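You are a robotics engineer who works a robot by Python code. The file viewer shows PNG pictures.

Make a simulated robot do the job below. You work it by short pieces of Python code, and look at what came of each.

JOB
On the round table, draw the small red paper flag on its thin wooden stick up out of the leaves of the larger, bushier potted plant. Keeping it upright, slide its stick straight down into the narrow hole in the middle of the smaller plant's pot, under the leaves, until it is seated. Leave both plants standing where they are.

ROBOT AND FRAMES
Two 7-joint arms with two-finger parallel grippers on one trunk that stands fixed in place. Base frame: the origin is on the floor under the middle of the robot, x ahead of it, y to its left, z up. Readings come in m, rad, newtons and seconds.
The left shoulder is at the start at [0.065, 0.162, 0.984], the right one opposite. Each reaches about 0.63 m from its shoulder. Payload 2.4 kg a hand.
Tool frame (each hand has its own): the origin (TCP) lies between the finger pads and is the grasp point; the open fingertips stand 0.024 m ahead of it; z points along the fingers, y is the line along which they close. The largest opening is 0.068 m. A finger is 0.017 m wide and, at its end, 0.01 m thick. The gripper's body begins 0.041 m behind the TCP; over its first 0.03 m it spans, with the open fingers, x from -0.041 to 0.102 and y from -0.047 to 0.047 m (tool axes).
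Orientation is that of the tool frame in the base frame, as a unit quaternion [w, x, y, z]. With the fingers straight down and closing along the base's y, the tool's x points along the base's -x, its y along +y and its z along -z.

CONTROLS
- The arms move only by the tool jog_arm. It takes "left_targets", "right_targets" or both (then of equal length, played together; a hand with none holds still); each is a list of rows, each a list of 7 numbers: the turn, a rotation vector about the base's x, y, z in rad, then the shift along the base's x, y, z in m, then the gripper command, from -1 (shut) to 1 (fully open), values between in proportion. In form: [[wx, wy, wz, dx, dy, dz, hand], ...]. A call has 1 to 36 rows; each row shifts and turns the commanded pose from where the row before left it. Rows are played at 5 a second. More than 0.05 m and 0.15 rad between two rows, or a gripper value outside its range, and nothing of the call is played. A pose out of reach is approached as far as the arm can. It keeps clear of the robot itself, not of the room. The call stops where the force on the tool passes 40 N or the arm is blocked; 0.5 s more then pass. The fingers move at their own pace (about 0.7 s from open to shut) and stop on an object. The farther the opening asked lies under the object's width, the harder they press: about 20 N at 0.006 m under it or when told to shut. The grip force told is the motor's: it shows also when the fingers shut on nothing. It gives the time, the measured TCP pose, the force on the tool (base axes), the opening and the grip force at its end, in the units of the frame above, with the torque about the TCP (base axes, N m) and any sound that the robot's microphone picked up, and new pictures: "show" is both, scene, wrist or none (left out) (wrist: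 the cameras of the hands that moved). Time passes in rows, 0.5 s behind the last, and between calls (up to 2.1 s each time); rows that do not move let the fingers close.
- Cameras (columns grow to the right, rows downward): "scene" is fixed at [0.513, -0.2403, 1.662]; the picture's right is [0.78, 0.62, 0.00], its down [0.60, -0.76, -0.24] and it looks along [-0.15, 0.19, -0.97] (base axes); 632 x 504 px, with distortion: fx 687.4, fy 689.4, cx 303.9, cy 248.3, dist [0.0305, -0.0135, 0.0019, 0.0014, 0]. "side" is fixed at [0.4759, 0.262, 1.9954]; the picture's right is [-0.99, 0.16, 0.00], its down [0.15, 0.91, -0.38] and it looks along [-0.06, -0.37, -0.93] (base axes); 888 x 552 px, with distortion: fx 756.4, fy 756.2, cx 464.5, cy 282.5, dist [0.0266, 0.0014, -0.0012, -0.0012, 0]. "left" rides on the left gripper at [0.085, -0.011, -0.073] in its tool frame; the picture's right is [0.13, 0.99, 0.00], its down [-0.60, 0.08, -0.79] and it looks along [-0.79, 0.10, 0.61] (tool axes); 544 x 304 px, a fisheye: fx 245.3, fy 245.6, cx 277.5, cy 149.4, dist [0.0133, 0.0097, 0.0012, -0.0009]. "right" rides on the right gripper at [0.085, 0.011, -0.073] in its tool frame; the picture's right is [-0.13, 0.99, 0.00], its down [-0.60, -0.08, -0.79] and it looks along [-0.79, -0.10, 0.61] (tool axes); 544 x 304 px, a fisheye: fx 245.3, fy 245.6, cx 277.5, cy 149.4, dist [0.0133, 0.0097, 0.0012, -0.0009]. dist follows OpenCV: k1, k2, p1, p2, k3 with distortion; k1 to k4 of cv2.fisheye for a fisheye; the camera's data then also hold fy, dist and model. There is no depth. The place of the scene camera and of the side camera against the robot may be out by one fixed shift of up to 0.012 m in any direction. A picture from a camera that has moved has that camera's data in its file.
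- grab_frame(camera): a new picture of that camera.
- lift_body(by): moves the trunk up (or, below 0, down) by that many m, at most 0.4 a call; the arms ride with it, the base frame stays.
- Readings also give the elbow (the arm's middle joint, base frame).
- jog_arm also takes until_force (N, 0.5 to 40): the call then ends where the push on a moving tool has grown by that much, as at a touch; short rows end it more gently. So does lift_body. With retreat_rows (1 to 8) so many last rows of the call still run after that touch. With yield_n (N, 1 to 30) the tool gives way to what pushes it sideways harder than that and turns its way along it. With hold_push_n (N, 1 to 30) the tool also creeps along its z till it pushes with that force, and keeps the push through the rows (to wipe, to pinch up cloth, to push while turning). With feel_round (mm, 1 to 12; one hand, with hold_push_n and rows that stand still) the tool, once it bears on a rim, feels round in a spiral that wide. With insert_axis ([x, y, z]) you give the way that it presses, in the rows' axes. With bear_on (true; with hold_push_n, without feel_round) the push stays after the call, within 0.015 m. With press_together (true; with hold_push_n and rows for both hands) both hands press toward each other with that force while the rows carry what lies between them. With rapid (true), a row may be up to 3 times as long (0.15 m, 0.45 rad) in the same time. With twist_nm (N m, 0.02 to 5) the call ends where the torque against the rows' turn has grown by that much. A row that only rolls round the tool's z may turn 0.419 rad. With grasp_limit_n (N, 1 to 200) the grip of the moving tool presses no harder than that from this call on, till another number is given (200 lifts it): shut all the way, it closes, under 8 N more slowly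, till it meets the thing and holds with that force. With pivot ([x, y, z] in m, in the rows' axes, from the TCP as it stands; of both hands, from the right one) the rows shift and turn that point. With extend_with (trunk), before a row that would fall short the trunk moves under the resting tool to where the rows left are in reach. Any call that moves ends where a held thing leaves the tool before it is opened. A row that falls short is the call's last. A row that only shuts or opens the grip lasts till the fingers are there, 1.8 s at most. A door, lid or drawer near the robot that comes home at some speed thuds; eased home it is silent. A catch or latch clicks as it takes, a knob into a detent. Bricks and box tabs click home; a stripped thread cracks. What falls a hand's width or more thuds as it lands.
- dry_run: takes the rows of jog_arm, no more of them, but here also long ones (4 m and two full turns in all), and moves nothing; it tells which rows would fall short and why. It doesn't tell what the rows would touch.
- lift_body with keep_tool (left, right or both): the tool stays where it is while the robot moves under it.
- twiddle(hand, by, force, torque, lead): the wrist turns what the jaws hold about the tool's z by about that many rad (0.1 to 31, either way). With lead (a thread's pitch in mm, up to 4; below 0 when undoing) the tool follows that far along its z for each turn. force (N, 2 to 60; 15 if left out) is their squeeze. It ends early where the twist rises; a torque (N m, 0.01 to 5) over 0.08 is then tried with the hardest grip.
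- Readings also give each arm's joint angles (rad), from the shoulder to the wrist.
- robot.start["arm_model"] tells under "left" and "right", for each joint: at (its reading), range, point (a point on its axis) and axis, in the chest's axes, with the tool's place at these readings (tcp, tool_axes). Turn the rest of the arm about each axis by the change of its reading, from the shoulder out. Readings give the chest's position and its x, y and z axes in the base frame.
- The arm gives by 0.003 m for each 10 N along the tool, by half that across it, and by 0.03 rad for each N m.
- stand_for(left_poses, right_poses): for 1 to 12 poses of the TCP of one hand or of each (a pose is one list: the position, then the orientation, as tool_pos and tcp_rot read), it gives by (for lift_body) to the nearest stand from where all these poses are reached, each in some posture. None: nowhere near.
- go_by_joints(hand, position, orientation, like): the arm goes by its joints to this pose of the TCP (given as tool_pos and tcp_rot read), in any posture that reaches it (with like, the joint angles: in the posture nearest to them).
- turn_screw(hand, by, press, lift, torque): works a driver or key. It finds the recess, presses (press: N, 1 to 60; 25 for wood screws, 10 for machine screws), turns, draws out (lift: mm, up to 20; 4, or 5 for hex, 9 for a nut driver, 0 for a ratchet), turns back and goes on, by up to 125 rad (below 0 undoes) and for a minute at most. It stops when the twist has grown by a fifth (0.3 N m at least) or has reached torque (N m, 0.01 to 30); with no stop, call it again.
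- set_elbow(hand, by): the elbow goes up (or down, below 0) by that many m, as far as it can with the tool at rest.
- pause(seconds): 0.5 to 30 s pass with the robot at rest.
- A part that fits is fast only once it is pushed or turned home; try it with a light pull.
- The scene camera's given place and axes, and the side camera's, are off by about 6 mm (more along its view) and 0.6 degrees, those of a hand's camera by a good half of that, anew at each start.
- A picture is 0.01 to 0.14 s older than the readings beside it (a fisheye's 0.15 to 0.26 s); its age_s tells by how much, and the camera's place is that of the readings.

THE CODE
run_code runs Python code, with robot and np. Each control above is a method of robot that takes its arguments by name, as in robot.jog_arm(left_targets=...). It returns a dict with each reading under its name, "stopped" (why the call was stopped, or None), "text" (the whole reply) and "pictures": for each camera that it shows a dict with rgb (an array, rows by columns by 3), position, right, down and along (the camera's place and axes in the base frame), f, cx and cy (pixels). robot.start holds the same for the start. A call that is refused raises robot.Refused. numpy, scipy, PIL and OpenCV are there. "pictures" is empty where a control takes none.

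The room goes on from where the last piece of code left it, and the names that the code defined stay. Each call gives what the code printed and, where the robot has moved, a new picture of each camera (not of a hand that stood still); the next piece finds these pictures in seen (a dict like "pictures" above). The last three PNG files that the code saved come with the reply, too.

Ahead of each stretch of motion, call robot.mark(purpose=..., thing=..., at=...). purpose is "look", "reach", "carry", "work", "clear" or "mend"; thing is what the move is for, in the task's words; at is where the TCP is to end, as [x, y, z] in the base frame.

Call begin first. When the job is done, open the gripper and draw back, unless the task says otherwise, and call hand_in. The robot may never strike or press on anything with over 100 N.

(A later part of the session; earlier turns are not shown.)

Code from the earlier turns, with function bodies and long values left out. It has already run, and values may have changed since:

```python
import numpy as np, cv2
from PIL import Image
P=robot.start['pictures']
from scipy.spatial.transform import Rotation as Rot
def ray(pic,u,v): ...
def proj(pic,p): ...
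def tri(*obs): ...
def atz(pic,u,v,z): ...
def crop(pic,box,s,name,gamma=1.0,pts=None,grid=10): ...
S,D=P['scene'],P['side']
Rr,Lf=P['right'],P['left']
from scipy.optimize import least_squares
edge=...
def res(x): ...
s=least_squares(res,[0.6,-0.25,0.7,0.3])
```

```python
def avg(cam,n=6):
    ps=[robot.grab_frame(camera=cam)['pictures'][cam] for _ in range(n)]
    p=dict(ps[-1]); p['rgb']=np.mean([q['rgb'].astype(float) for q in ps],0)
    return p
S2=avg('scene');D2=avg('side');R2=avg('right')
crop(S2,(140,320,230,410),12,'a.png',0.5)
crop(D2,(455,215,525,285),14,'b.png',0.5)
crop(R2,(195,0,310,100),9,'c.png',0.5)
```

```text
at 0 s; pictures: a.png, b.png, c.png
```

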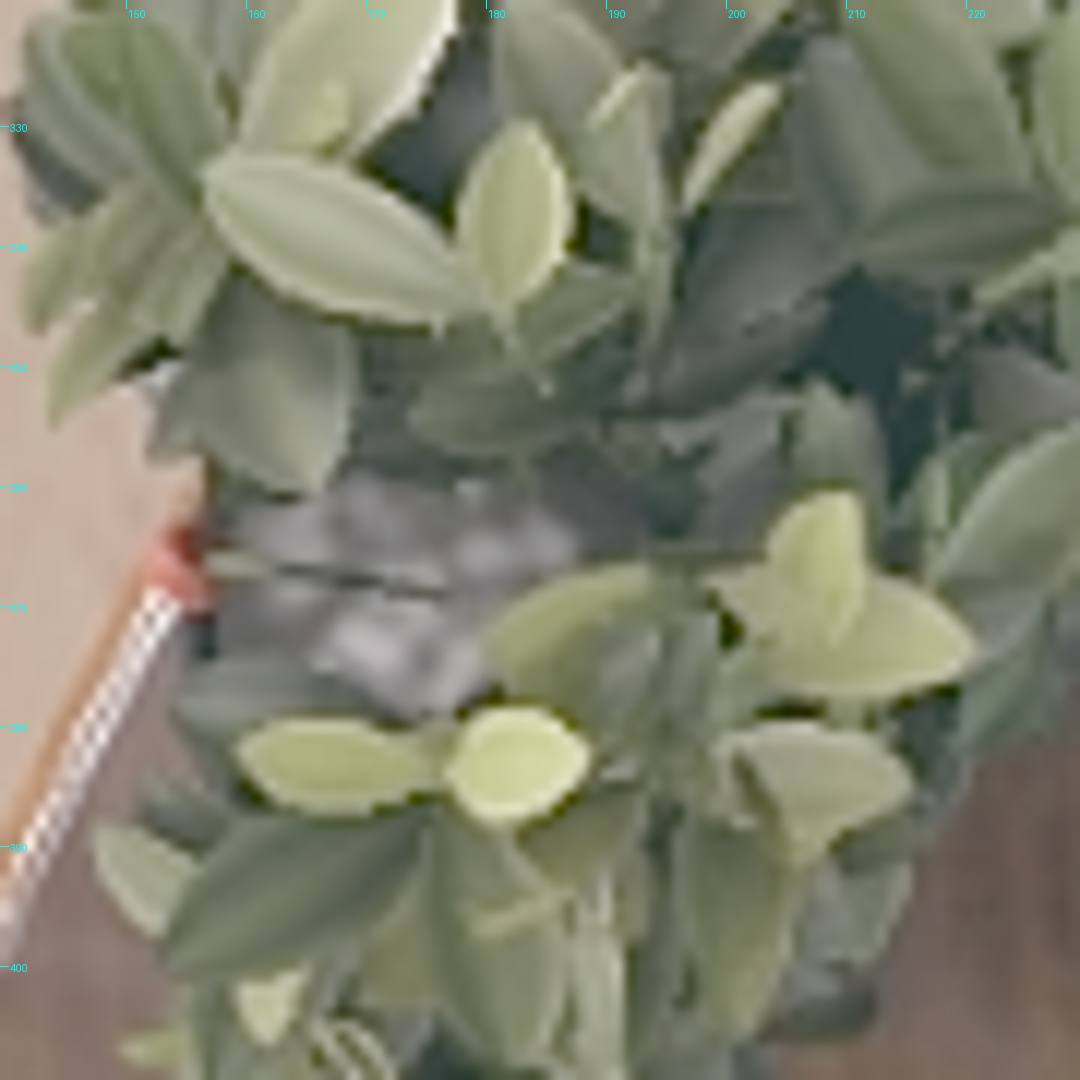

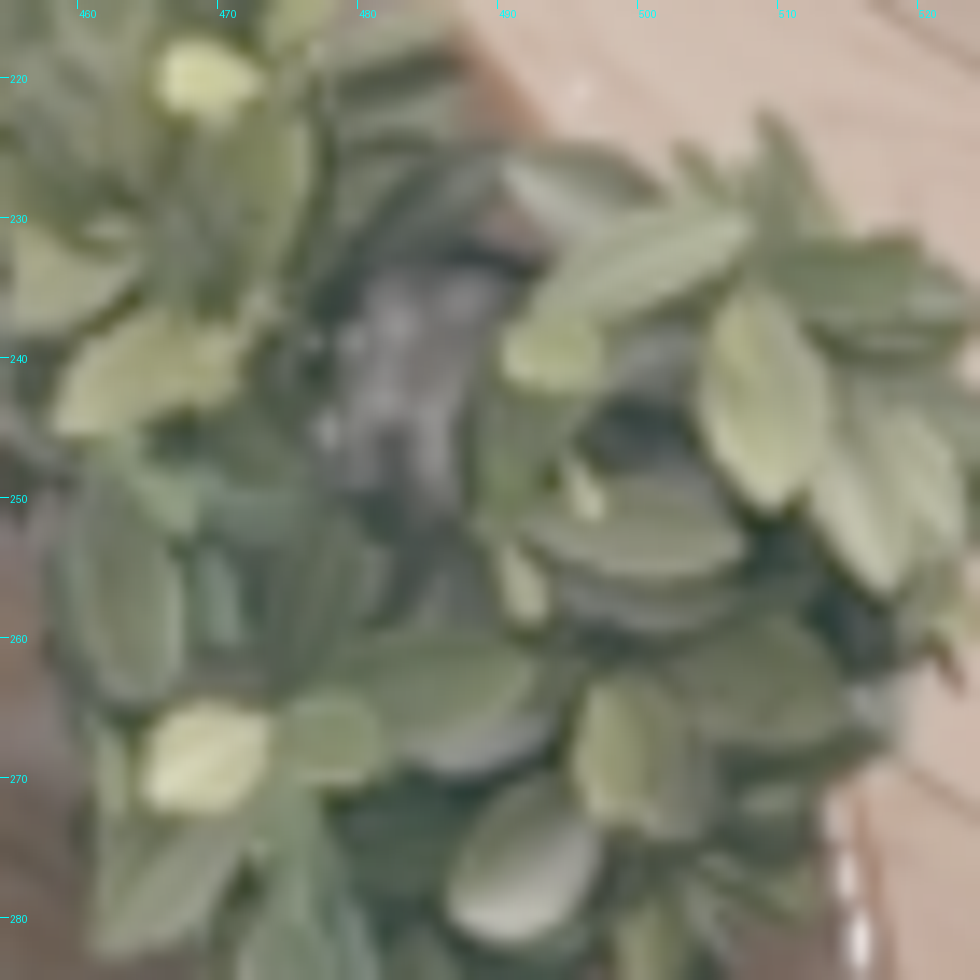

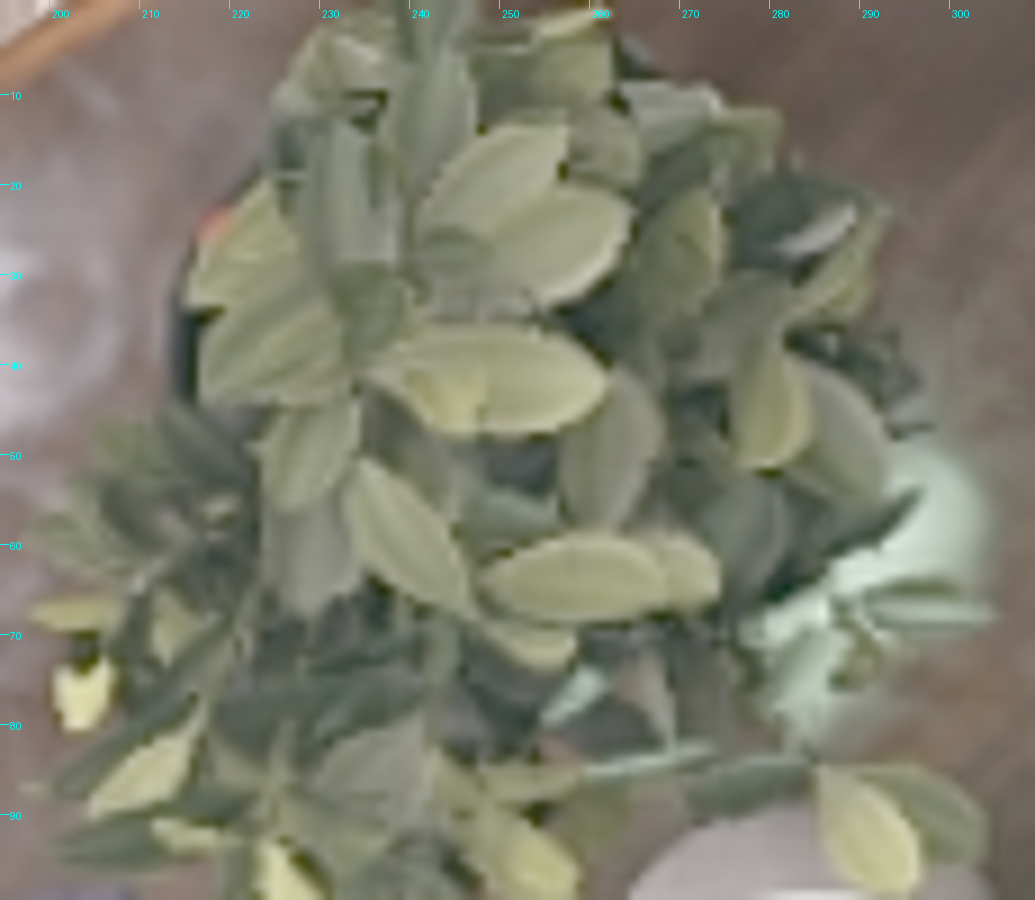

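```python
def atplane(pic,u,v,p0,n):
    o,d=ray(pic,u,v); return o+d*((np.array(p0)-o)@n)/(d@n)
a,_=tri((D,375,306),(Rr,287.5,110)); b,_=tri((D,358.5,298),(Rr,279.5,119.5)); print(a,b)
dirn=np.array([0.79,-0.61,0]); n=np.array([0.61,0.79,0])
for uv in [(317,246),(340,238),(375,255),(402,277),(411,304),(349,272),(362,273)]:
    print(uv,atplane(D,*uv,[0.58,-0.237,0.7],n))
for uv in [(316,125),(299,132),(320,185),(268,194),(285,165)]:
    print('R',uv,atplane(Rr,*uv,[0.58,-0.237,0.7],n))
def quat_yaw(deg):
    r=Rot.from_euler('z',deg,degrees=True)*Rot.from_quat([0,1,0,0]); q=r.as_quat(); return [q[3],q[0],q[1],q[2]]
def Rq(q): return Rot.from_quat([q[1],q[2],q[3],q[0]])
st=robot.start
def longrow(p0,q0,p1,q1,g):
    w=(Rq(q1)*Rq(q0).inv()).as_rotvec(); return [*w,*(np.array(p1)-p0),g]
p0=np.array(st['right_tool_pos']);q0=st['right_tcp_rot']
poses=[([0.52,-0.055,0.95],-36),([0.52,-0.055,0.865],-36),([0.52,-0.055,1.02],-36),([0.36,-0.28,1.02],-36),([0.36,-0.28,0.84],-36)]
rows=[];pp,qq=p0,q0
for p,y in poses:
    rows.append(longrow(pp,qq,p,quat_yaw(y),0)); pp,qq=np.array(p),quat_yaw(y)
r=robot.dry_run(right_targets=rows); print(r['text'])
print(robot.stand_for(right_poses=[[*p,*quat_yaw(y)] for p,y in poses])['text'])
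```

```text
[ 0.5594 -0.2287  0.7317] [ 0.5866 -0.249   0.731 ]
(317, 246) [ 0.6251 -0.2718  0.9094]
(340, 238) [ 0.5789 -0.2361  0.9972]
(375, 255) [ 0.5316 -0.1996  1.0002]
(402, 277) [ 0.4985 -0.174   0.9656]
(411, 304) [ 0.4926 -0.1695  0.8613]
(349, 272) [ 0.5845 -0.2405  0.8618]
(362, 273) [ 0.5617 -0.2229  0.8903]
R (316, 125) [ 0.5071 -0.1807  0.8324]
R (299, 132) [ 0.546  -0.2107  0.8107]
R (320, 185) [ 0.5132 -0.1854  0.9436]
R (268, 194) [ 0.6389 -0.2825  0.8871]
R (285, 165) [ 0.5866 -0.2421  0.8548]
right hand would fall short: row 1, 2, 3, 4 (row 1: the arm is stretched; short by 0.025 m and 0.052 rad; another posture of the arm reaches the last pose; with extend_with the robot looks for a place from which the rows are in reach)
by: None
at 0 s; pictures: scene, side
```

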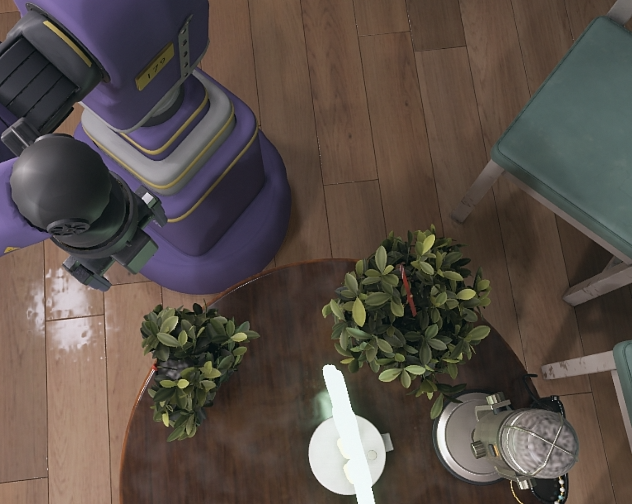

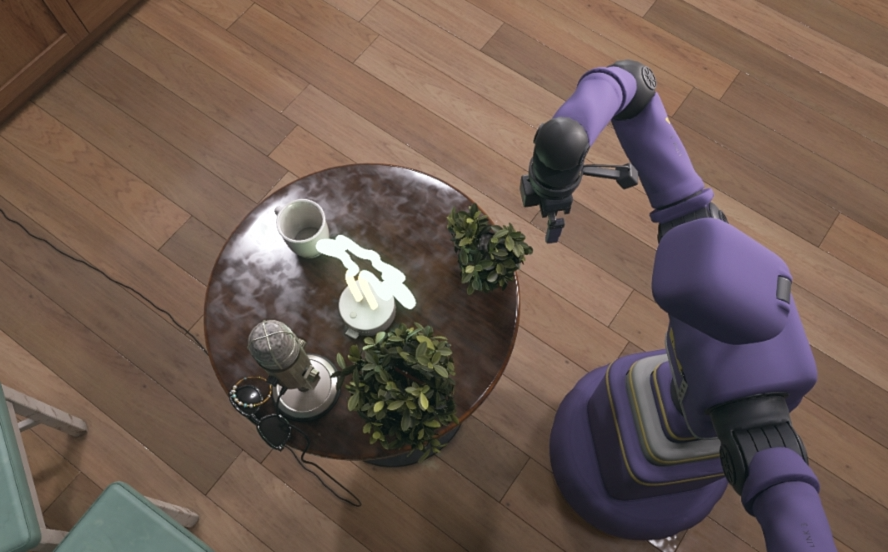

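```python
def quat(yaw,tilt):
    # tilt>0: fingers point forward (along heading) and down
    r=Rot.from_euler('z',yaw,degrees=True)*Rot.from_euler('y',-tilt,degrees=True)*Rot.from_quat([0,1,0,0]); q=r.as_quat(); return [q[3],q[0],q[1],q[2]]
print(Rq(quat(-36,20)).as_matrix())
for tilt in (0,10,15,20,25,30):
    out=[]
    for z in (0.865,0.93,1.0,1.03):
        r=robot.stand_for(right_poses=[[0.52,-0.055,z,*quat(-36,tilt)]]); out.append(r['text'])
    print(tilt,out, robot.stand_for(right_poses=[[0.52,-0.055,z,*quat(-36,tilt)] for z in (0.865,0.93,1.01)]+[[0.36,-0.28,z,*quat(-36,tilt)] for z in (0.84,1.01)])['text'])
```

```text
[[-0.7602  0.5878  0.2767]
 [ 0.5523  0.809  -0.201 ]
 [-0.342   0.     -0.9397]]
0 ['by: None', 'by: None', 'by: None', 'by: None'] by: None
10 ['by: None', 'by: None', 'by: None', 'by: None'] by: None
15 ['by: None', 'by: None', 'by: None', 'by: None'] by: None
20 ['by: 0.0', 'by: None', 'by: None', 'by: None'] by: None
25 ['by: 0.0', 'by: 0.0', 'by: None', 'by: None'] by: None
30 ['by: 0.0', 'by: 0.0', 'by: 0.1', 'by: None'] by: None
at 0 s; pictures: scene, side
```

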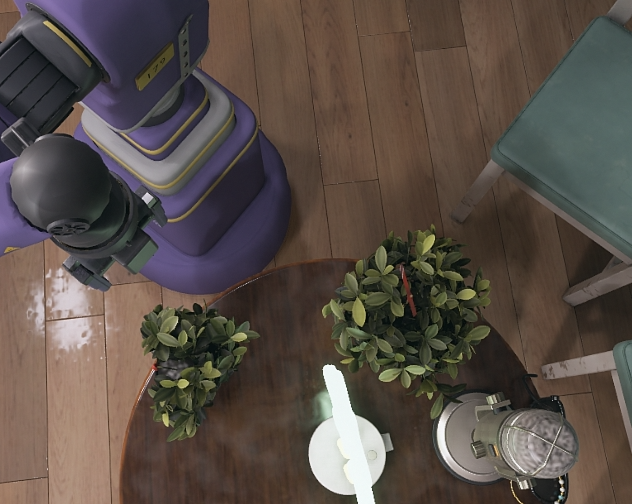

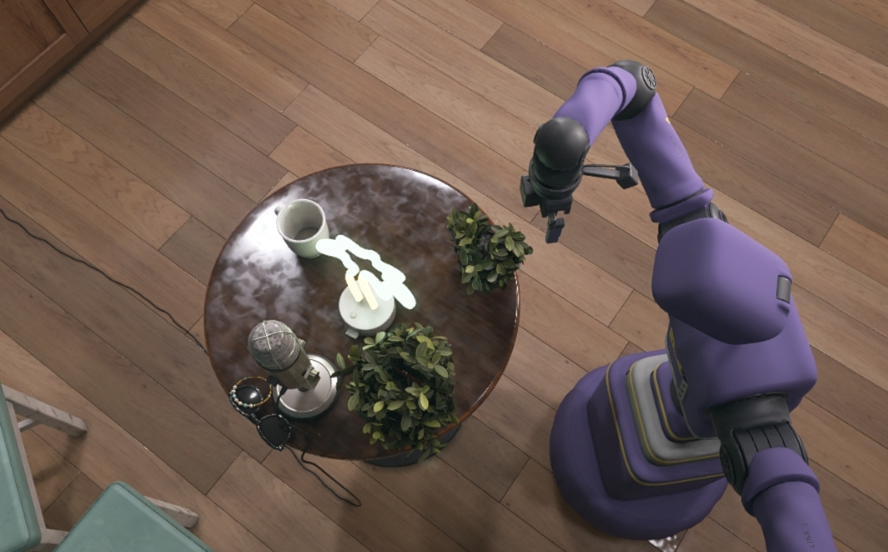

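```python
def dry(hand,poses,start=None):
    s=start or robot.start
    pp,qq=np.array(s[hand+'_tool_pos']),s[hand+'_tcp_rot']; rows=[]
    for p,q in poses:
        rows.append(longrow(pp,qq,p,q,0)); pp,qq=np.array(p),q
    return robot.dry_run(**{hand+'_targets':rows})['text']
for hand in ('right','left'):
  for yaw,tilt in [(-36,0),(-36,10),(-36,15),(-36,20),(-36,25),(-36,30),(-36,40),(-25,15),(-25,20),(144,-20),(144,-30),(144,-40)]:
    q=quat(yaw,tilt)
    print(hand,yaw,tilt,dry(hand,[([0.52,-0.055,0.93],q),([0.52,-0.055,0.865],q),([0.52,-0.055,0.96],q),([0.52,-0.055,1.01],q),([0.36,-0.28,1.01],q),([0.36,-0.28,0.84],q)]))
```

```text
right -36 0 right hand would fall short: row 1, 2, 3, 4, 5 (row 1: the arm is stretched; short by 0.02 m and 0.035 rad; another posture of the arm reaches the last pose; with extend_with the robot looks for a place from which the rows are in reach)
right -36 10 right hand would fall short: row 3, 4 (row 3: the arm is stretched; short by 0.009 m and 0.0 rad; another posture of the arm reaches the last pose; with extend_with the robot looks for a place from which the rows are in reach)
right -36 15 right hand would fall short: row 4 (row 4: the arm is stretched; short by 0.031 m and 0.0 rad; another posture of the arm reaches the last pose; with extend_with the robot looks for a place from which the rows are in reach)
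right -36 20 right hand would fall short: row 4 (row 4: the arm is stretched; short by 0.008 m and 0.0 rad; another posture of the arm reaches the last pose; with extend_with the robot looks for a place from which the rows are in reach)
right -36 25 every row is in reach
right -36 30 every row is in reach
right -36 40 every row is in reach
right -25 15 right hand would fall short: row 4 (row 4: the arm is stretched; short by 0.017 m and 0.0 rad; another posture of the arm reaches the last pose; with extend_with the robot looks for a place from which the rows are in reach)
right -25 20 every row is in reach
right 144 -20 right hand would fall short: row 4 (row 4: the arm is stretched; short by 0.009 m and 0.0 rad; another posture of the arm reaches the last pose; with extend_with the robot looks for a place from which the rows are in reach)
right 144 -30 every row is in reach
right 144 -40 every row is in reach
left -36 0 left hand would fall short: row 1, 2, 3, 4, 5, 6 (row 1: joint 2 at its end (1 is at the shoulder); short by 0.198 m and 0.314 rad; no clear posture reaches the last pose from here; with extend_with the robot looks for a place from which the rows are in reach)
left -36 10 left hand would fall short: row 1, 2, 3, 4, 5, 6 (row 1: joint 2 at its end (1 is at the shoulder); short by 0.182 m and 0.297 rad; no clear posture reaches the last pose from here; with extend_with the robot looks for a place from which the rows are in reach)
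left -36 15 left hand would fall short: row 1, 2, 3, 4, 5, 6 (row 1: joint 2 at its end (1 is at the shoulder); short by 0.173 m and 0.297 rad; no clear posture reaches the last pose from here; with extend_with the robot looks for a place from which the rows are in reach)
left -36 20 left hand would fall short: row 1, 2, 3, 4, 5, 6 (row 1: joint 2 at its end (1 is at the shoulder); short by 0.164 m and 0.297 rad; no clear posture reaches the last pose from here; it does with the tool turned by [-0.506, -0.087, -0.122] rad about the base axes; with extend_with the robot looks for a place from which the rows are in reach)
left -36 25 left hand would fall short: row 1, 2, 3, 4, 5, 6 (row 1: joint 2 at its end (1 is at the shoulder); short by 0.153 m and 0.297 rad; no clear posture reaches the last pose from here; it does with the tool turned by [-0.489, -0.105, -0.157] rad about the base axes; with extend_with the robot looks for a place from which the rows are in reach)
left -36 30 left hand would fall short: row 1, 2, 3, 4, 5, 6 (row 1: joint 2 at its end (1 is at the shoulder); short by 0.142 m and 0.297 rad; no clear posture reaches the last pose from here; it does with the tool turned by [-0.471, -0.105, -0.192] rad about the base axes; with extend_with the robot looks for a place from which the rows are in reach)
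left -36 40 left hand would fall short: row 1, 2, 3, 4, 5, 6 (row 1: joint 1, 2 at its end (1 is at the shoulder); short by 0.119 m and 0.279 rad; no clear posture reaches the last pose from here; it does with the tool turned by [-0.332, 0.227, -0.332] rad about the base axes; with extend_with the robot looks for a place from which the rows are in reach)
left -25 15 left hand would fall short: row 1, 2, 3, 4, 5, 6 (row 1: joint 2 at its end (1 is at the shoulder); short by 0.176 m and 0.227 rad; no clear posture reaches the last pose from here; with extend_with the robot looks for a place from which the rows are in reach)
left -25 20 left hand would fall short: row 1, 2, 3, 4, 5, 6 (row 1: joint 2 at its end (1 is at the shoulder); short by 0.167 m and 0.244 rad; no clear posture reaches the last pose from here; with extend_with the robot looks for a place from which the rows are in reach)
left 144 -20 left hand would fall short: row 1, 2, 3, 4, 5, 6 (row 1: joint 2 at its end (1 is at the shoulder); short by 0.157 m and 0.977 rad; no clear posture reaches the last pose from here; it does with the tool turned by [-0.506, -0.087, -0.122] rad about the base axes; with extend_with the robot looks for a place from which the rows are in reach)
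left 144 -30 left hand would fall short: row 1, 2, 3, 4, 5, 6 (row 1: joint 1, 2 at its end (1 is at the shoulder); short by 0.128 m and 0.785 rad; no clear posture reaches the last pose from here; it does with the tool turned by [-0.471, -0.105, -0.192] rad about the base axes; with extend_with the robot looks for a place from which the rows are in reach)
left 144 -40 left hand would fall short: row 1, 2, 3, 4, 5, 6 (row 1: joint 1, 2 at its end (1 is at the shoulder); short by 0.098 m and 0.593 rad; no clear posture reaches the last pose from here; it does with the tool turned by [-0.454, -0.14, -0.244] rad about the base axes; with extend_with the robot looks for a place from which the rows are in reach)
at 0 s; pictures: scene, side
```

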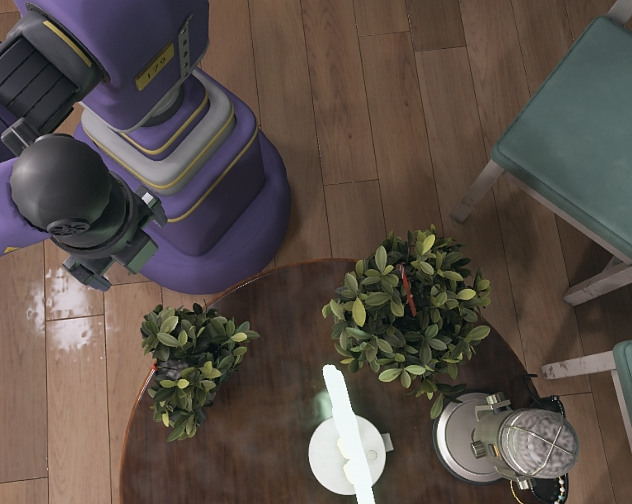

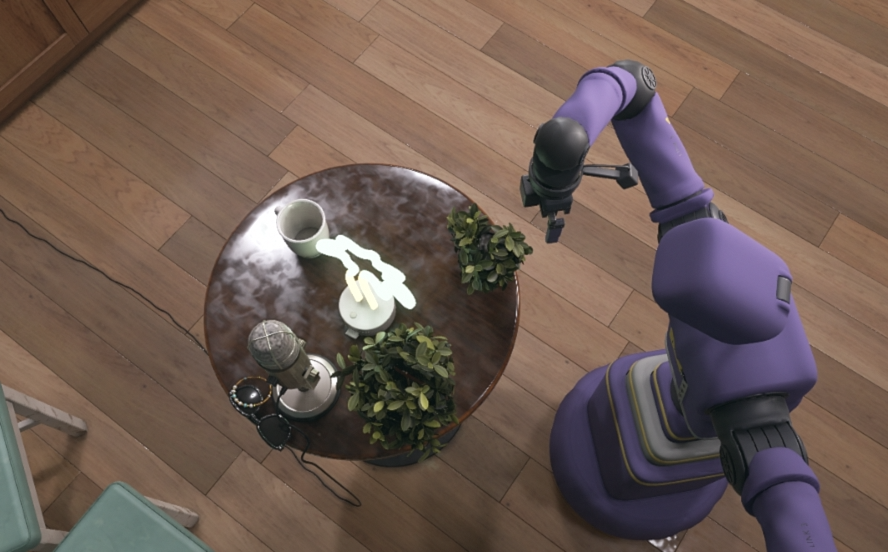

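```python
from scipy.spatial.transform import Slerp
R0=Rq(st['right_tcp_rot']).as_matrix(); T0=np.array(st['right_tool_pos'])
camT=R0.T@(Rr['position']-T0); camR=R0.T@np.stack([Rr['right'],Rr['down'],Rr['along']],1); print(camT,camR)
def simcam(p,q):
    R=Rq(q).as_matrix(); c=dict(Rr); c['position']=np.array(p)+R@camT; M=R@camR
    c['right'],c['down'],c['along']=M[:,0],M[:,1],M[:,2]; return c
def toq(r):
    q=r.as_quat(); return [q[3],q[0],q[1],q[2]]
def rows_from(poses,p0,q0,grips):
    rows=[];pp,qq=np.array(p0),q0
    for (p,q),g in zip(poses,grips):
        rows.append([float(x) for x in longrow(pp,qq,p,q,g)]); pp,qq=np.array(p),q
    return rows
qg=quat(144,-21)
sl=Slerp([0,1],Rot.concatenate([Rq(st['right_tcp_rot']),Rq(qg)]))
def bez(s,*pts):
    pts=[np.array(p,float) for p in pts]
    while len(pts)>1: pts=[a*(1-s)+b*s for a,b in zip(pts[:-1],pts[1:])]
    return pts[0]
pre=np.array([0.52,-0.055,0.945])
path=lambda s:(bez(s,T0,[0.38,-0.14,1.04],[0.49,-0.065,1.02],pre),toq(sl(s)))
for s in np.linspace(0,1,11):
    p,q=path(s); c=simcam(p,q)
    print(round(s,1),p,c['position'],'flag',proj(c,[0.52,-0.055,0.874]).round(),'hole',proj(c,[0.36,-0.275,0.77]).round(),'base',proj(c,[0.36,-0.275,0.69]).round())
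ss=np.linspace(0,1,21)[1:]
poses=[path(s) for s in ss]+[([0.52,-0.055,z],qg) for z in (0.9,0.87,0.92,0.96,1.0)]+[([0.49,-0.075,1.02],qg),([0.4,-0.17,1.02],qg),([0.36,-0.275,1.01],qg),([0.36,-0.275,0.85],qg)]
print(robot.dry_run(right_targets=rows_from(poses,T0,st['right_tcp_rot'],[0]*len(poses)))['text'])
print([proj(S,[0.5195,-0.0553,z]).round(1) for z in (0.8746,0.85,0.82,0.79)],[proj(D,[0.5195,-0.0553,z]).round(1) for z in (0.8746,0.85,0.82,0.79)])
```

```text
[ 0.0854  0.0097 -0.072 ] [[-0.1294 -0.6036 -0.7867]
 [ 0.9915 -0.0805 -0.1014]
 [-0.0021 -0.7933  0.6089]]
0.0 [ 0.2875 -0.2167  1.0425] [ 0.2022 -0.207   1.1147] flag [392. 143.] hole [246.  35.] base [251.  16.]
0.1 [ 0.3157 -0.1938  1.0412] [ 0.2313 -0.2019  1.1146] flag [353. 152.] hole [227.  10.] base [237.  -5.]
0.2 [ 0.3443 -0.1714  1.0386] [ 0.2652 -0.1964  1.114 ] flag [317. 152.] hole [220. -23.] base [234. -32.]
0.3 [ 0.3728 -0.1498  1.0345] [ 0.3029 -0.1899  1.1126] flag [286. 144.] hole [229. -60.] base [244. -60.]
0.4 [ 0.4007 -0.1295  1.0287] [ 0.3434 -0.1818  1.1098] flag [262. 130.] hole [258. -94.] base [269. -86.]
0.5 [ 0.4272 -0.1108  1.0209] [ 0.3853 -0.1716  1.1054] flag [248. 112.] hole [ 304. -115.] base [ 307. -100.]
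0.6 [ 0.4518 -0.0941  1.011 ] [ 0.4269 -0.1593  1.0989] flag [243.  94.] hole [ 360. -116.] base [352. -98.]
0.7 [ 0.474  -0.0798  0.9987] [ 0.4667 -0.1449  1.0897] flag [248.  80.] hole [415. -93.] base [396. -79.]
0.8 [ 0.4932 -0.0683  0.9837] [ 0.5028 -0.1288  1.0776] flag [260.  73.] hole [458. -50.] base [430. -44.]
0.9 [ 0.5087 -0.0599  0.9659] [ 0.5338 -0.1117  1.0621] flag [274.  77.] hole [482.   3.] base [450.   1.]
1.0 [ 0.52  -0.055  0.945] [ 0.5579 -0.0946  1.0429] flag [284.  91.] hole [488.  60.] base [455.  48.]
every row is in reach
[array([407.6, 293.4]), array([404.6, 297. ]), array([401.2, 301.2]), array([398. , 305.1])] [array([402.9, 372.9]), array([404.1, 377.1]), array([405.5, 382. ]), array([406.8, 386.7])]
at 0 s; pictures: scene, side
```

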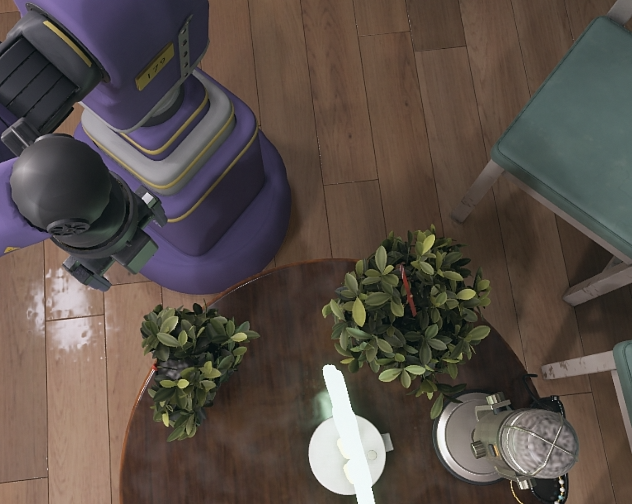

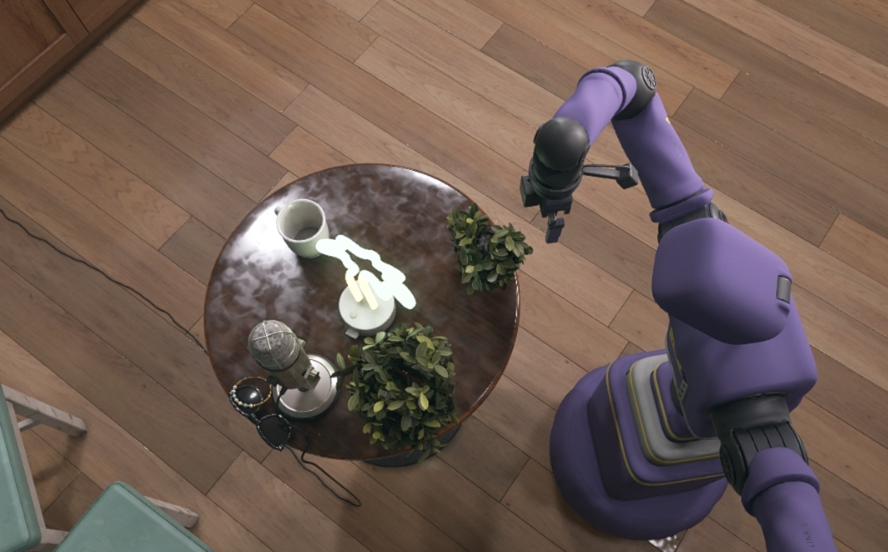

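```python
def ease(n,a=0.2):
    v=np.minimum(1,np.minimum((np.arange(n)+0.7)/(a*n),(n-np.arange(n)-0.3)/(a*n))); c=np.cumsum(v); return c/c[-1]
def gcmd(w): return float(np.clip(w/0.068*2-1,-1,1))
hist=[]
def keep(r,name):
    hist.append((name,r)); print(r['text']); return r
ss=0.7*ease(15)
poses=[path(s) for s in ss]
rows=rows_from(poses,T0,st['right_tcp_rot'],[gcmd(w) for w in np.linspace(0.066,0.04,len(poses))])
print(np.linalg.norm(np.array(rows)[:,:3],axis=1).max())
robot.mark(purpose='reach',thing='red paper flag',at=[0.52,-0.055,0.87])
r1=keep(robot.jog_arm(right_targets=rows,show='both'),'r1')
cmd=poses[-1]
H1=robot.grab_frame(camera='right')['pictures']['right']
crop(H1,(170,10,330,150),7,'a.png',0.7)
```

```text
0.14235412014482296
time_s: 4.2
left_tool_pos: [0.3166, 0.2939, 0.9486]
left_tcp_rot: [-0.001, 0.0, 1.0, -0.001]
left_force: [0.3, -0.3, -0.3]
left_moment: [0.03, 0.0, 0.02]
left_grip_width: 0.0679
left_grip_force: 0.1
left_joint angles: [0.084, 2.084, 0.291, 1.922, 2.107, -1.545, 0.447]
left_elbow: [0.0976, 0.3635, 1.1091]
right_tool_pos: [0.4721, -0.0824, 0.9988]
right_tcp_rot: [0.048, 0.758, -0.635, 0.141]
right_force: [0.2, 0.7, -0.8]
right_moment: [-0.02, 0.0, -0.02]
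right_grip_width: 0.04
right_grip_force: 0.0
right_joint angles: [2.328, 0.161, -1.873, 0.97, 1.847, -1.791, -1.033]
right_elbow: [0.2705, -0.1719, 1.1127]
right joints allow a turn about the tool's z of: [4.189, -1.92]
trunk travel left (down, up): [-0.2, 0.65]
chest position: [0.0497, 0.002, 0.9892]
chest axes: [[0.9822, -0.0003, -0.1879], [0.0, 1.0, -0.0015], [0.1879, 0.0015, 0.9822]]
at 4 s; pictures: scene, right, side, a.png
```

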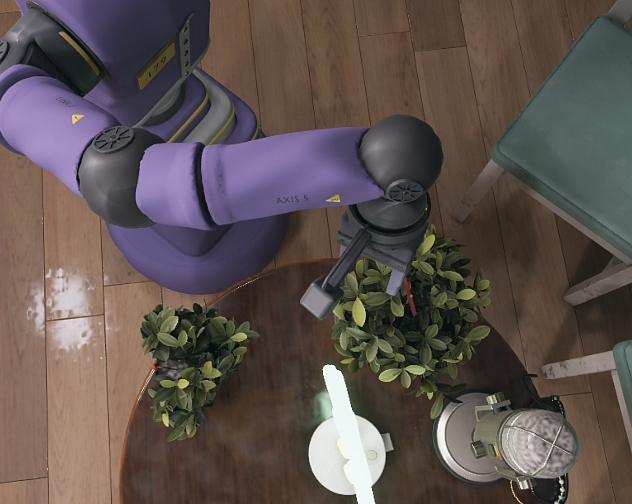

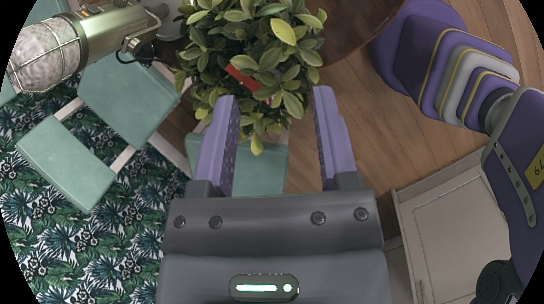

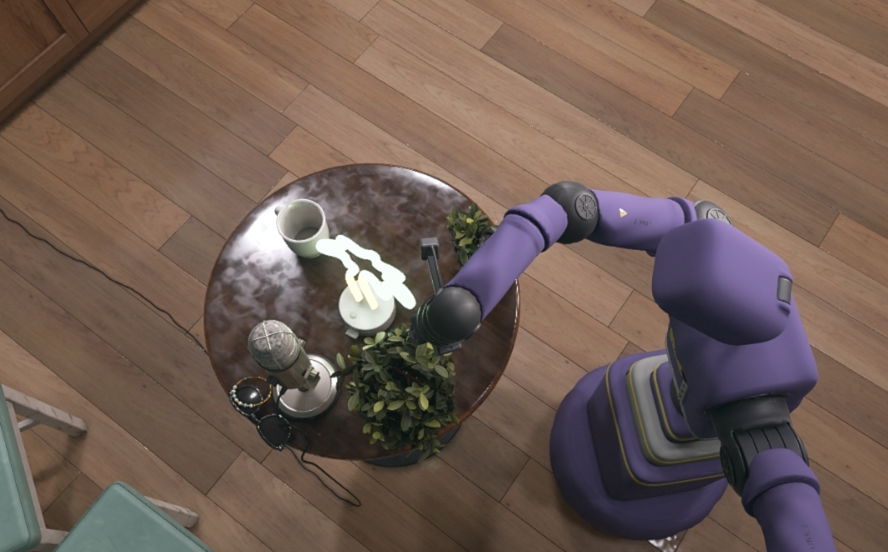

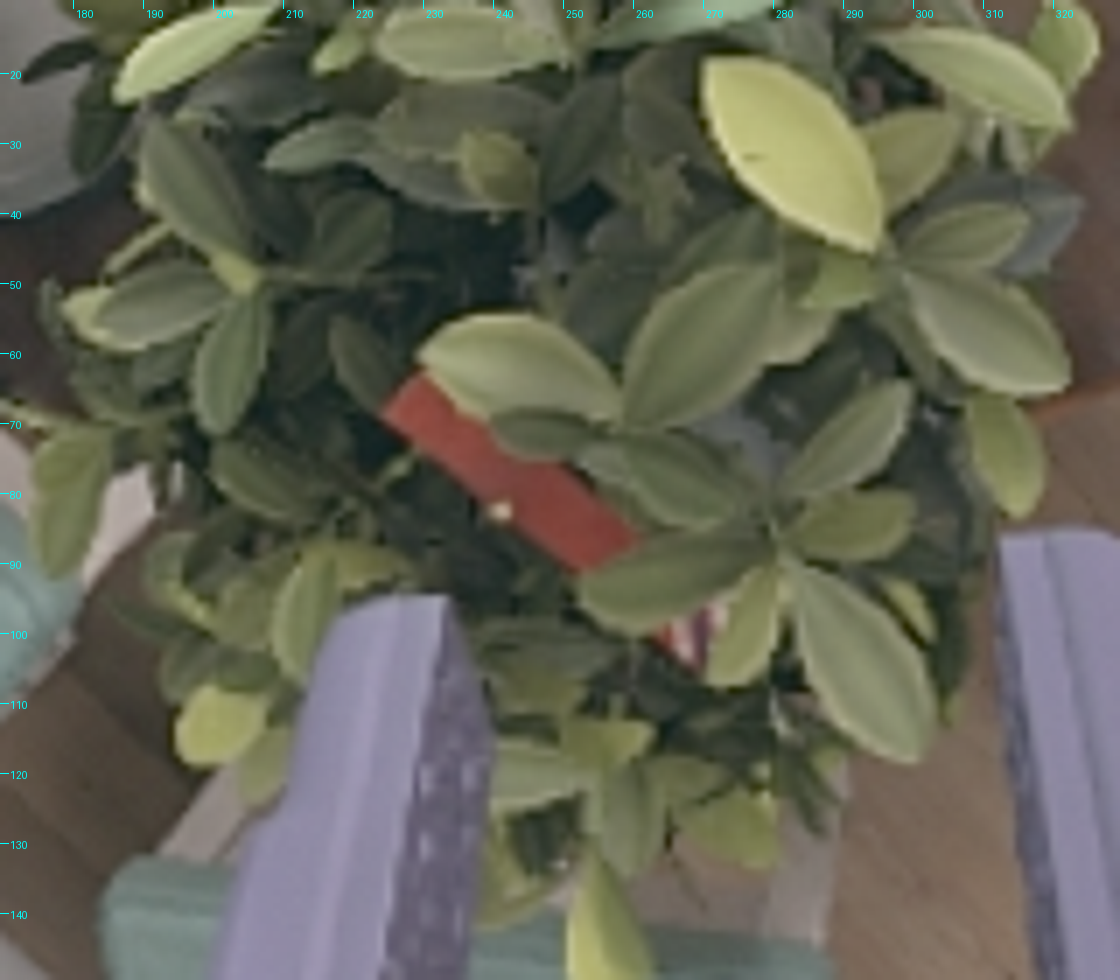

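```python
g=robot.grab_frame(camera='right'); print(g['text']); print(cmd)
print({k:v for k,v in H1.items() if k!='rgb'})
print({k:v for k,v in r1['pictures']['right'].items() if k!='rgb'})
print(simcam(r1['right_tool_pos'],r1['right_tcp_rot'])['position'])
for name,s_,d_,h_ in [('top',(410.7,295.5),(406,372.3),(241.2,82.3)),('far',(416,313.5),(394,366.3),(224.3,68.5)),('near',(401.5,264),(426,382),(269,105))]:
    print(name,tri((S,*s_),(H1,*h_)),tri((D,*d_),(H1,*h_)),tri((S,*s_),(D,*d_),(H1,*h_)))
```

```text
taken
(array([ 0.474 , -0.0798,  0.9987]), [np.float64(-0.04606034145507964), np.float64(-0.758812431301328), np.float64(0.6342036393559106), np.float64(-0.14095347769858993)])
{'position': array([ 0.4629, -0.1459,  1.0905]), 'right': array([-0.9881, -0.0646, -0.1393]), 'down': array([-0.1363,  0.7879,  0.6006]), 'along': array([ 0.0709,  0.6124, -0.7874]), 'f': 245.3, 'cx': 277.5, 'cy': 149.4, 'fy': 245.6, 'dist': array([ 0.0133,  0.0097,  0.0012, -0.0009]), 'model': 'fisheye', 'age_s': 0.22}
{'position': array([ 0.4629, -0.1459,  1.0905]), 'right': array([-0.9881, -0.0646, -0.1393]), 'down': array([-0.1363,  0.7879,  0.6006]), 'along': array([ 0.0709,  0.6124, -0.7874]), 'f': 245.3, 'cx': 277.5, 'cy': 149.4, 'fy': 245.6, 'dist': array([ 0.0133,  0.0097,  0.0012, -0.0009]), 'model': 'fisheye', 'age_s': 0.22}
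[ 0.4647 -0.1472  1.0901]
top (array([ 0.5233, -0.0545,  0.8751]), [0.0008230199991354718, 0.000823019999135291]) (array([ 0.5179, -0.0551,  0.8804]), [0.0035222901743465047, 0.0035222901743465203]) (array([ 0.5201, -0.0552,  0.8782]), [0.0036749671844498065, 0.00543890013231824, 0.001828428034039627])
far (array([ 0.5406, -0.0671,  0.8736]), [0.000877101835834773, 0.00087710183583474]) (array([ 0.5345, -0.0676,  0.8806]), [0.0034355356315900146, 0.003435535631590106]) (array([ 0.537 , -0.0679,  0.8776]), [0.003892353154051205, 0.005526108449884905, 0.0017337900420355474])
near (array([ 0.4938, -0.0325,  0.8761]), [0.00058324698768236, 0.0005832469876822225]) (array([ 0.4902, -0.0346,  0.8805]), [0.00344884256611088, 0.003448842566110633]) (array([ 0.4913, -0.0341,  0.8803]), [0.0022850201801247303, 0.004489454828154864, 0.0025248848857202144])
at 4 s; pictures: none, as the robot has not moved
```

```python
def camrel(r,pic):
    R=Rq(r['right_tcp_rot']).as_matrix()
    return R.T@(pic['position']-np.array(r['right_tool_pos'])), R.T@np.stack([pic['right'],pic['down'],pic['along']],1)
print(camrel(st,Rr)); print(camrel(r1,H1))
Lr=Rq(st['left_tcp_rot']).as_matrix(); print(Lr.T@(Lf['position']-np.array(st['left_tool_pos'])))
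print(g.keys(), r1['right_tool_pos'], r1['right_tcp_rot'])
camT0=np.array([0.085,0.011,-0.073])
camR0=(camrel(st,Rr)[1]+camrel(r1,H1)[1])/2
u,_,vt=np.linalg.svd(camR0); camR0=u@vt
def tcp_from_cam(pic):
    M=np.stack([pic['right'],pic['down'],pic['along']],1); R=M@camR0.T
    return pic['position']-R@camT0,R
print(tcp_from_cam(Rr)[0],T0); print(tcp_from_cam(H1)[0],r1['right_tool_pos'],cmd[0])
print((Rot.from_matrix(tcp_from_cam(H1)[1])*Rq(cmd[1]).inv()).as_rotvec())
```

```text
(array([ 0.0854,  0.0097, -0.072 ]), array([[-0.1294, -0.6036, -0.7867],
       [ 0.9915, -0.0805, -0.1014],
       [-0.0021, -0.7933,  0.6089]]))
(array([ 0.084 ,  0.0112, -0.073 ]), array([[-0.1289, -0.6038, -0.7867],
       [ 0.9916, -0.0796, -0.1012],
       [-0.0016, -0.7932,  0.6091]]))
[ 0.0843 -0.0126 -0.0714]
dict_keys(['stopped', 'text', 'taken', 'pictures']) [0.4721, -0.0824, 0.9988] [0.048, 0.758, -0.635, 0.141]
[ 0.2871 -0.218   1.0416] [ 0.2875 -0.2167  1.0425]
[ 0.4717 -0.0815  0.9985] [0.4721, -0.0824, 0.9988] [ 0.474  -0.0798  0.9987]
[-0.003   0.0019 -0.0024]
at 4 s; pictures: none, as the robot has not moved
```

```python
qg=quat(143.5,-21)
hd=np.array([np.cos(np.radians(-36.5)),np.sin(np.radians(-36.5)),0]); nrm=np.array([-hd[1],hd[0],0])
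top=np.array([0.521,-0.055,0.877])
pre=top-0.004*hd+np.array([0,0,0.055])
pc,Rc=tcp_from_cam(H1); qc=toq(Rot.from_matrix(Rc))
sl2=Slerp([0,1],Rot.concatenate([Rq(qc),Rq(qg)]))
ss=ease(8,0.25)
poses=[(bez(s,pc,pc*0.3+pre*0.7+[0,0,0.025],pre),toq(sl2(s))) for s in ss]
rows=rows_from(poses,pc,qc,[gcmd(w) for w in np.linspace(0.036,0.026,len(poses))])
print(np.array(rows))
print(robot.dry_run(right_targets=rows)['text'])
r2=keep(robot.jog_arm(right_targets=rows,show='both'),'r2')
H2=robot.grab_frame(camera='right')['pictures']['right']
print(tcp_from_cam(H2)[0],pre,(Rot.from_matrix(tcp_from_cam(H2)[1])*Rq(qg).inv()).as_rotvec())
crop(H2,(210,30,350,190),6.5,'a.png',0.7)
crop(H2,(400,0,544,130),7,'b.png',0.6)
```

```text
[[-0.0073  0.0025  0.0403  0.0035  0.0022 -0.0024  0.0588]
 [-0.0177  0.006   0.0978  0.008   0.005  -0.0065  0.0168]
 [-0.0208  0.0071  0.1151  0.0085  0.0054 -0.0087 -0.0252]
 [-0.0208  0.0071  0.1151  0.0076  0.0048 -0.0098 -0.0672]
 [-0.0208  0.0071  0.1151  0.0067  0.0042 -0.011  -0.1092]
 [-0.0208  0.0071  0.1151  0.0058  0.0037 -0.0121 -0.1513]
 [-0.0177  0.006   0.0978  0.0043  0.0027 -0.0112 -0.1933]
 [-0.0073  0.0025  0.0403  0.0016  0.001  -0.0048 -0.2353]]
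every row is in reach
time_s: 6.1
left_tool_pos: [0.3169, 0.2939, 0.9486]
left_tcp_rot: [-0.001, 0.0, 1.0, -0.001]
left_force: [0.2, 0.3, 0.0]
left_moment: [0.03, 0.03, -0.02]
left_grip_width: 0.0679
left_grip_force: 0.0
left_joint angles: [0.086, 2.084, 0.291, 1.922, 2.107, -1.545, 0.449]
left_elbow: [0.0976, 0.3635, 1.1091]
right_tool_pos: [0.5192, -0.0537, 0.9324]
right_tcp_rot: [0.058, 0.934, -0.307, 0.171]
right_force: [-0.9, -0.2, -0.8]
right_moment: [-0.02, -0.03, 0.01]
right_grip_width: 0.027
right_grip_force: 0.0
right_joint angles: [2.129, 0.075, -1.848, 0.887, 1.655, -1.56, -1.742]
right_elbow: [0.2908, -0.1552, 1.0668]
right joints allow a turn about the tool's z of: [4.887, -1.222]
trunk travel left (down, up): [-0.2, 0.65]
chest position: [0.0502, 0.0022, 0.9891]
chest axes: [[0.9821, -0.0003, -0.1884], [0.0, 1.0, -0.0017], [0.1884, 0.0017, 0.9821]]
[ 0.5193 -0.0512  0.9321] [ 0.5178 -0.0526  0.932 ] [0.0024 0.0037 0.0029]
at 6 s; pictures: scene, right, side, a.png, b.png
```

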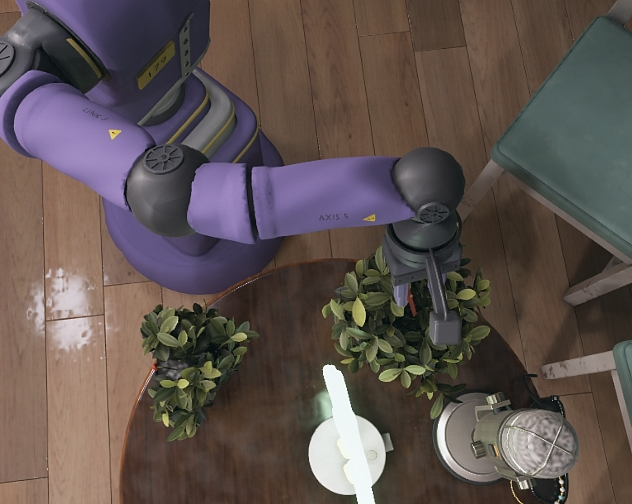

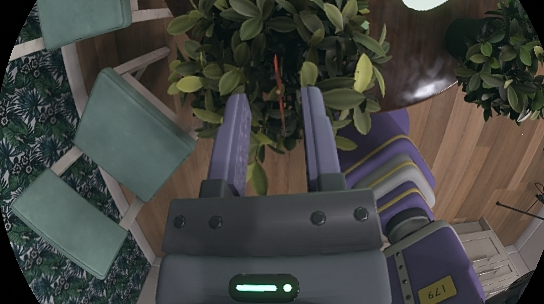

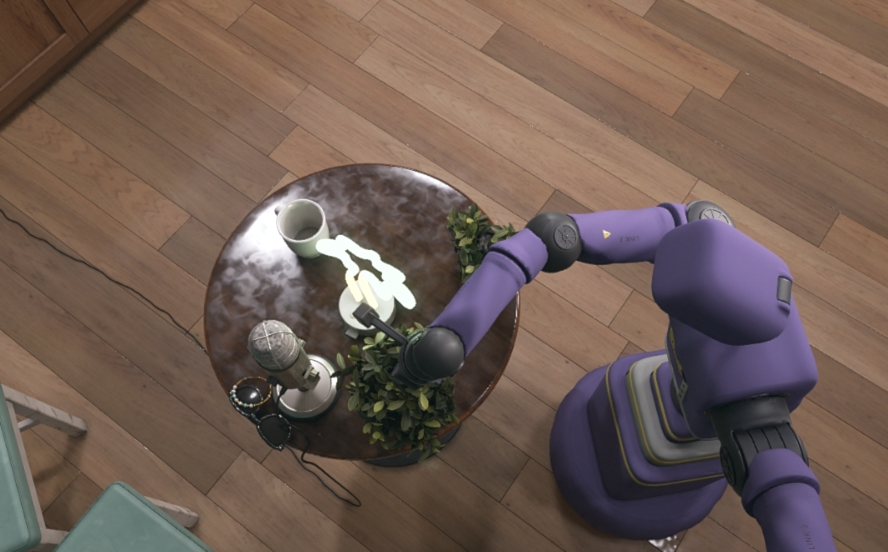

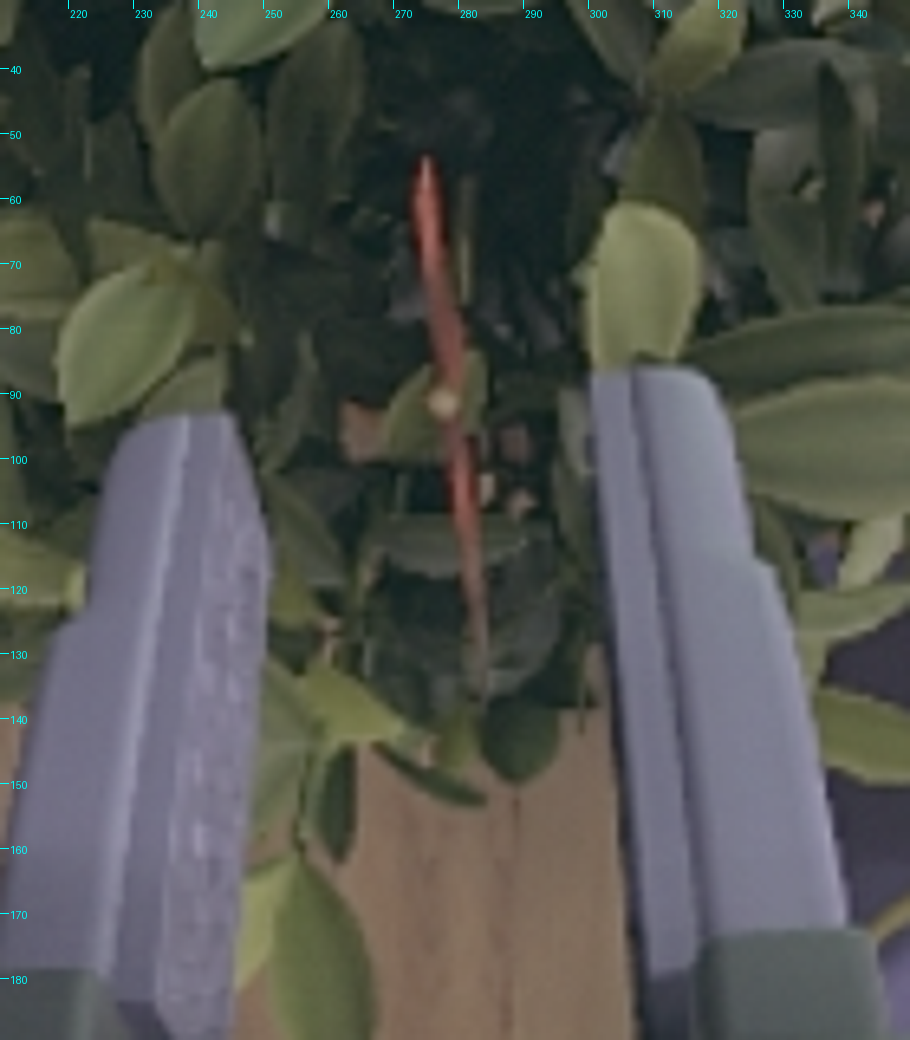

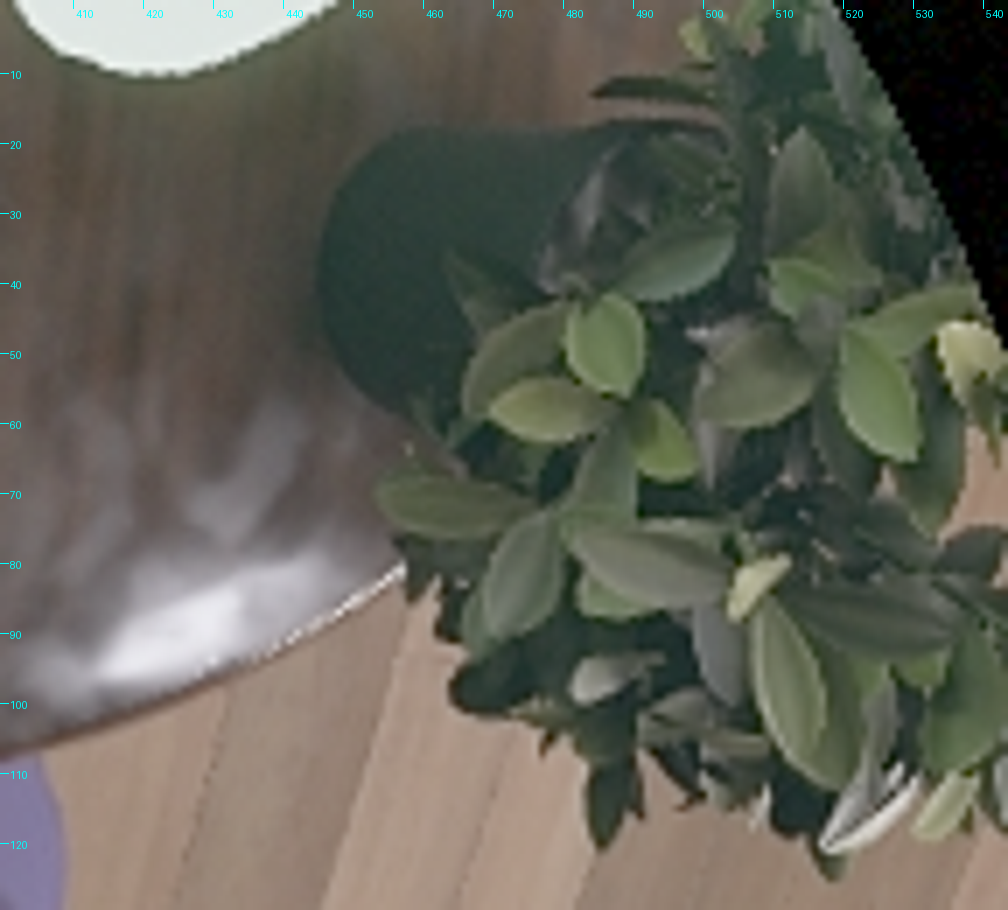

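```python
def toolcam(dT=np.zeros(3),dW=np.zeros(3)):
    c=dict(Rr); M=Rot.from_rotvec(dW).as_matrix()@camR0
    c['position']=camT0+dT; c['right'],c['down'],c['along']=M[:,0],M[:,1],M[:,2]; return c
tc=toolcam()
def fpts(w,c=tc): return [proj(c,[x,y*w/2,0.024]) for y in (-1,1) for x in (0.0085,-0.0085)]
for w in (0.068,0.04,0.027): print(w,np.round(fpts(w),1).tolist())
ims=[]
for pic,w in ((R2,0.068),(H1,0.04),(H2,0.027)):
    crop(pic,(180,75,370,130),7,'t.png',0.7,pts=fpts(w)); ims.append(np.array(Image.open('t.png')))
Image.fromarray(np.vstack(ims)).save('a.png')
for name,h1,h2 in [('top',(241.2,82.3),(277.7,91.5)),('far',(224.3,68.5),(275,55)),('near',(269,105),(283.5,138))]:
    print(name,tri((H1,*h1),(H2,*h2)))
```

```text
0.068 [[210.9, 97.6], [220.3, 119.8], [342.6, 84.0], [340.8, 108.6]]
0.04 [[236.4, 94.1], [243.8, 117.2], [315.0, 86.0], [315.7, 110.5]]
0.027 [[248.7, 92.6], [255.2, 116.0], [302.0, 87.0], [303.8, 111.4]]
top (array([ 0.523 , -0.0521,  0.8736]), [0.0010288662238204908, 0.0010288662238204683])
far (array([ 0.5413, -0.0659,  0.8711]), [0.0005667471700718425, 0.0005667471700719887])
near (array([ 0.4944, -0.0309,  0.8742]), [0.0008369693422301559, 0.0008369693422301289])
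at 6 s; pictures: t.png, a.png
```

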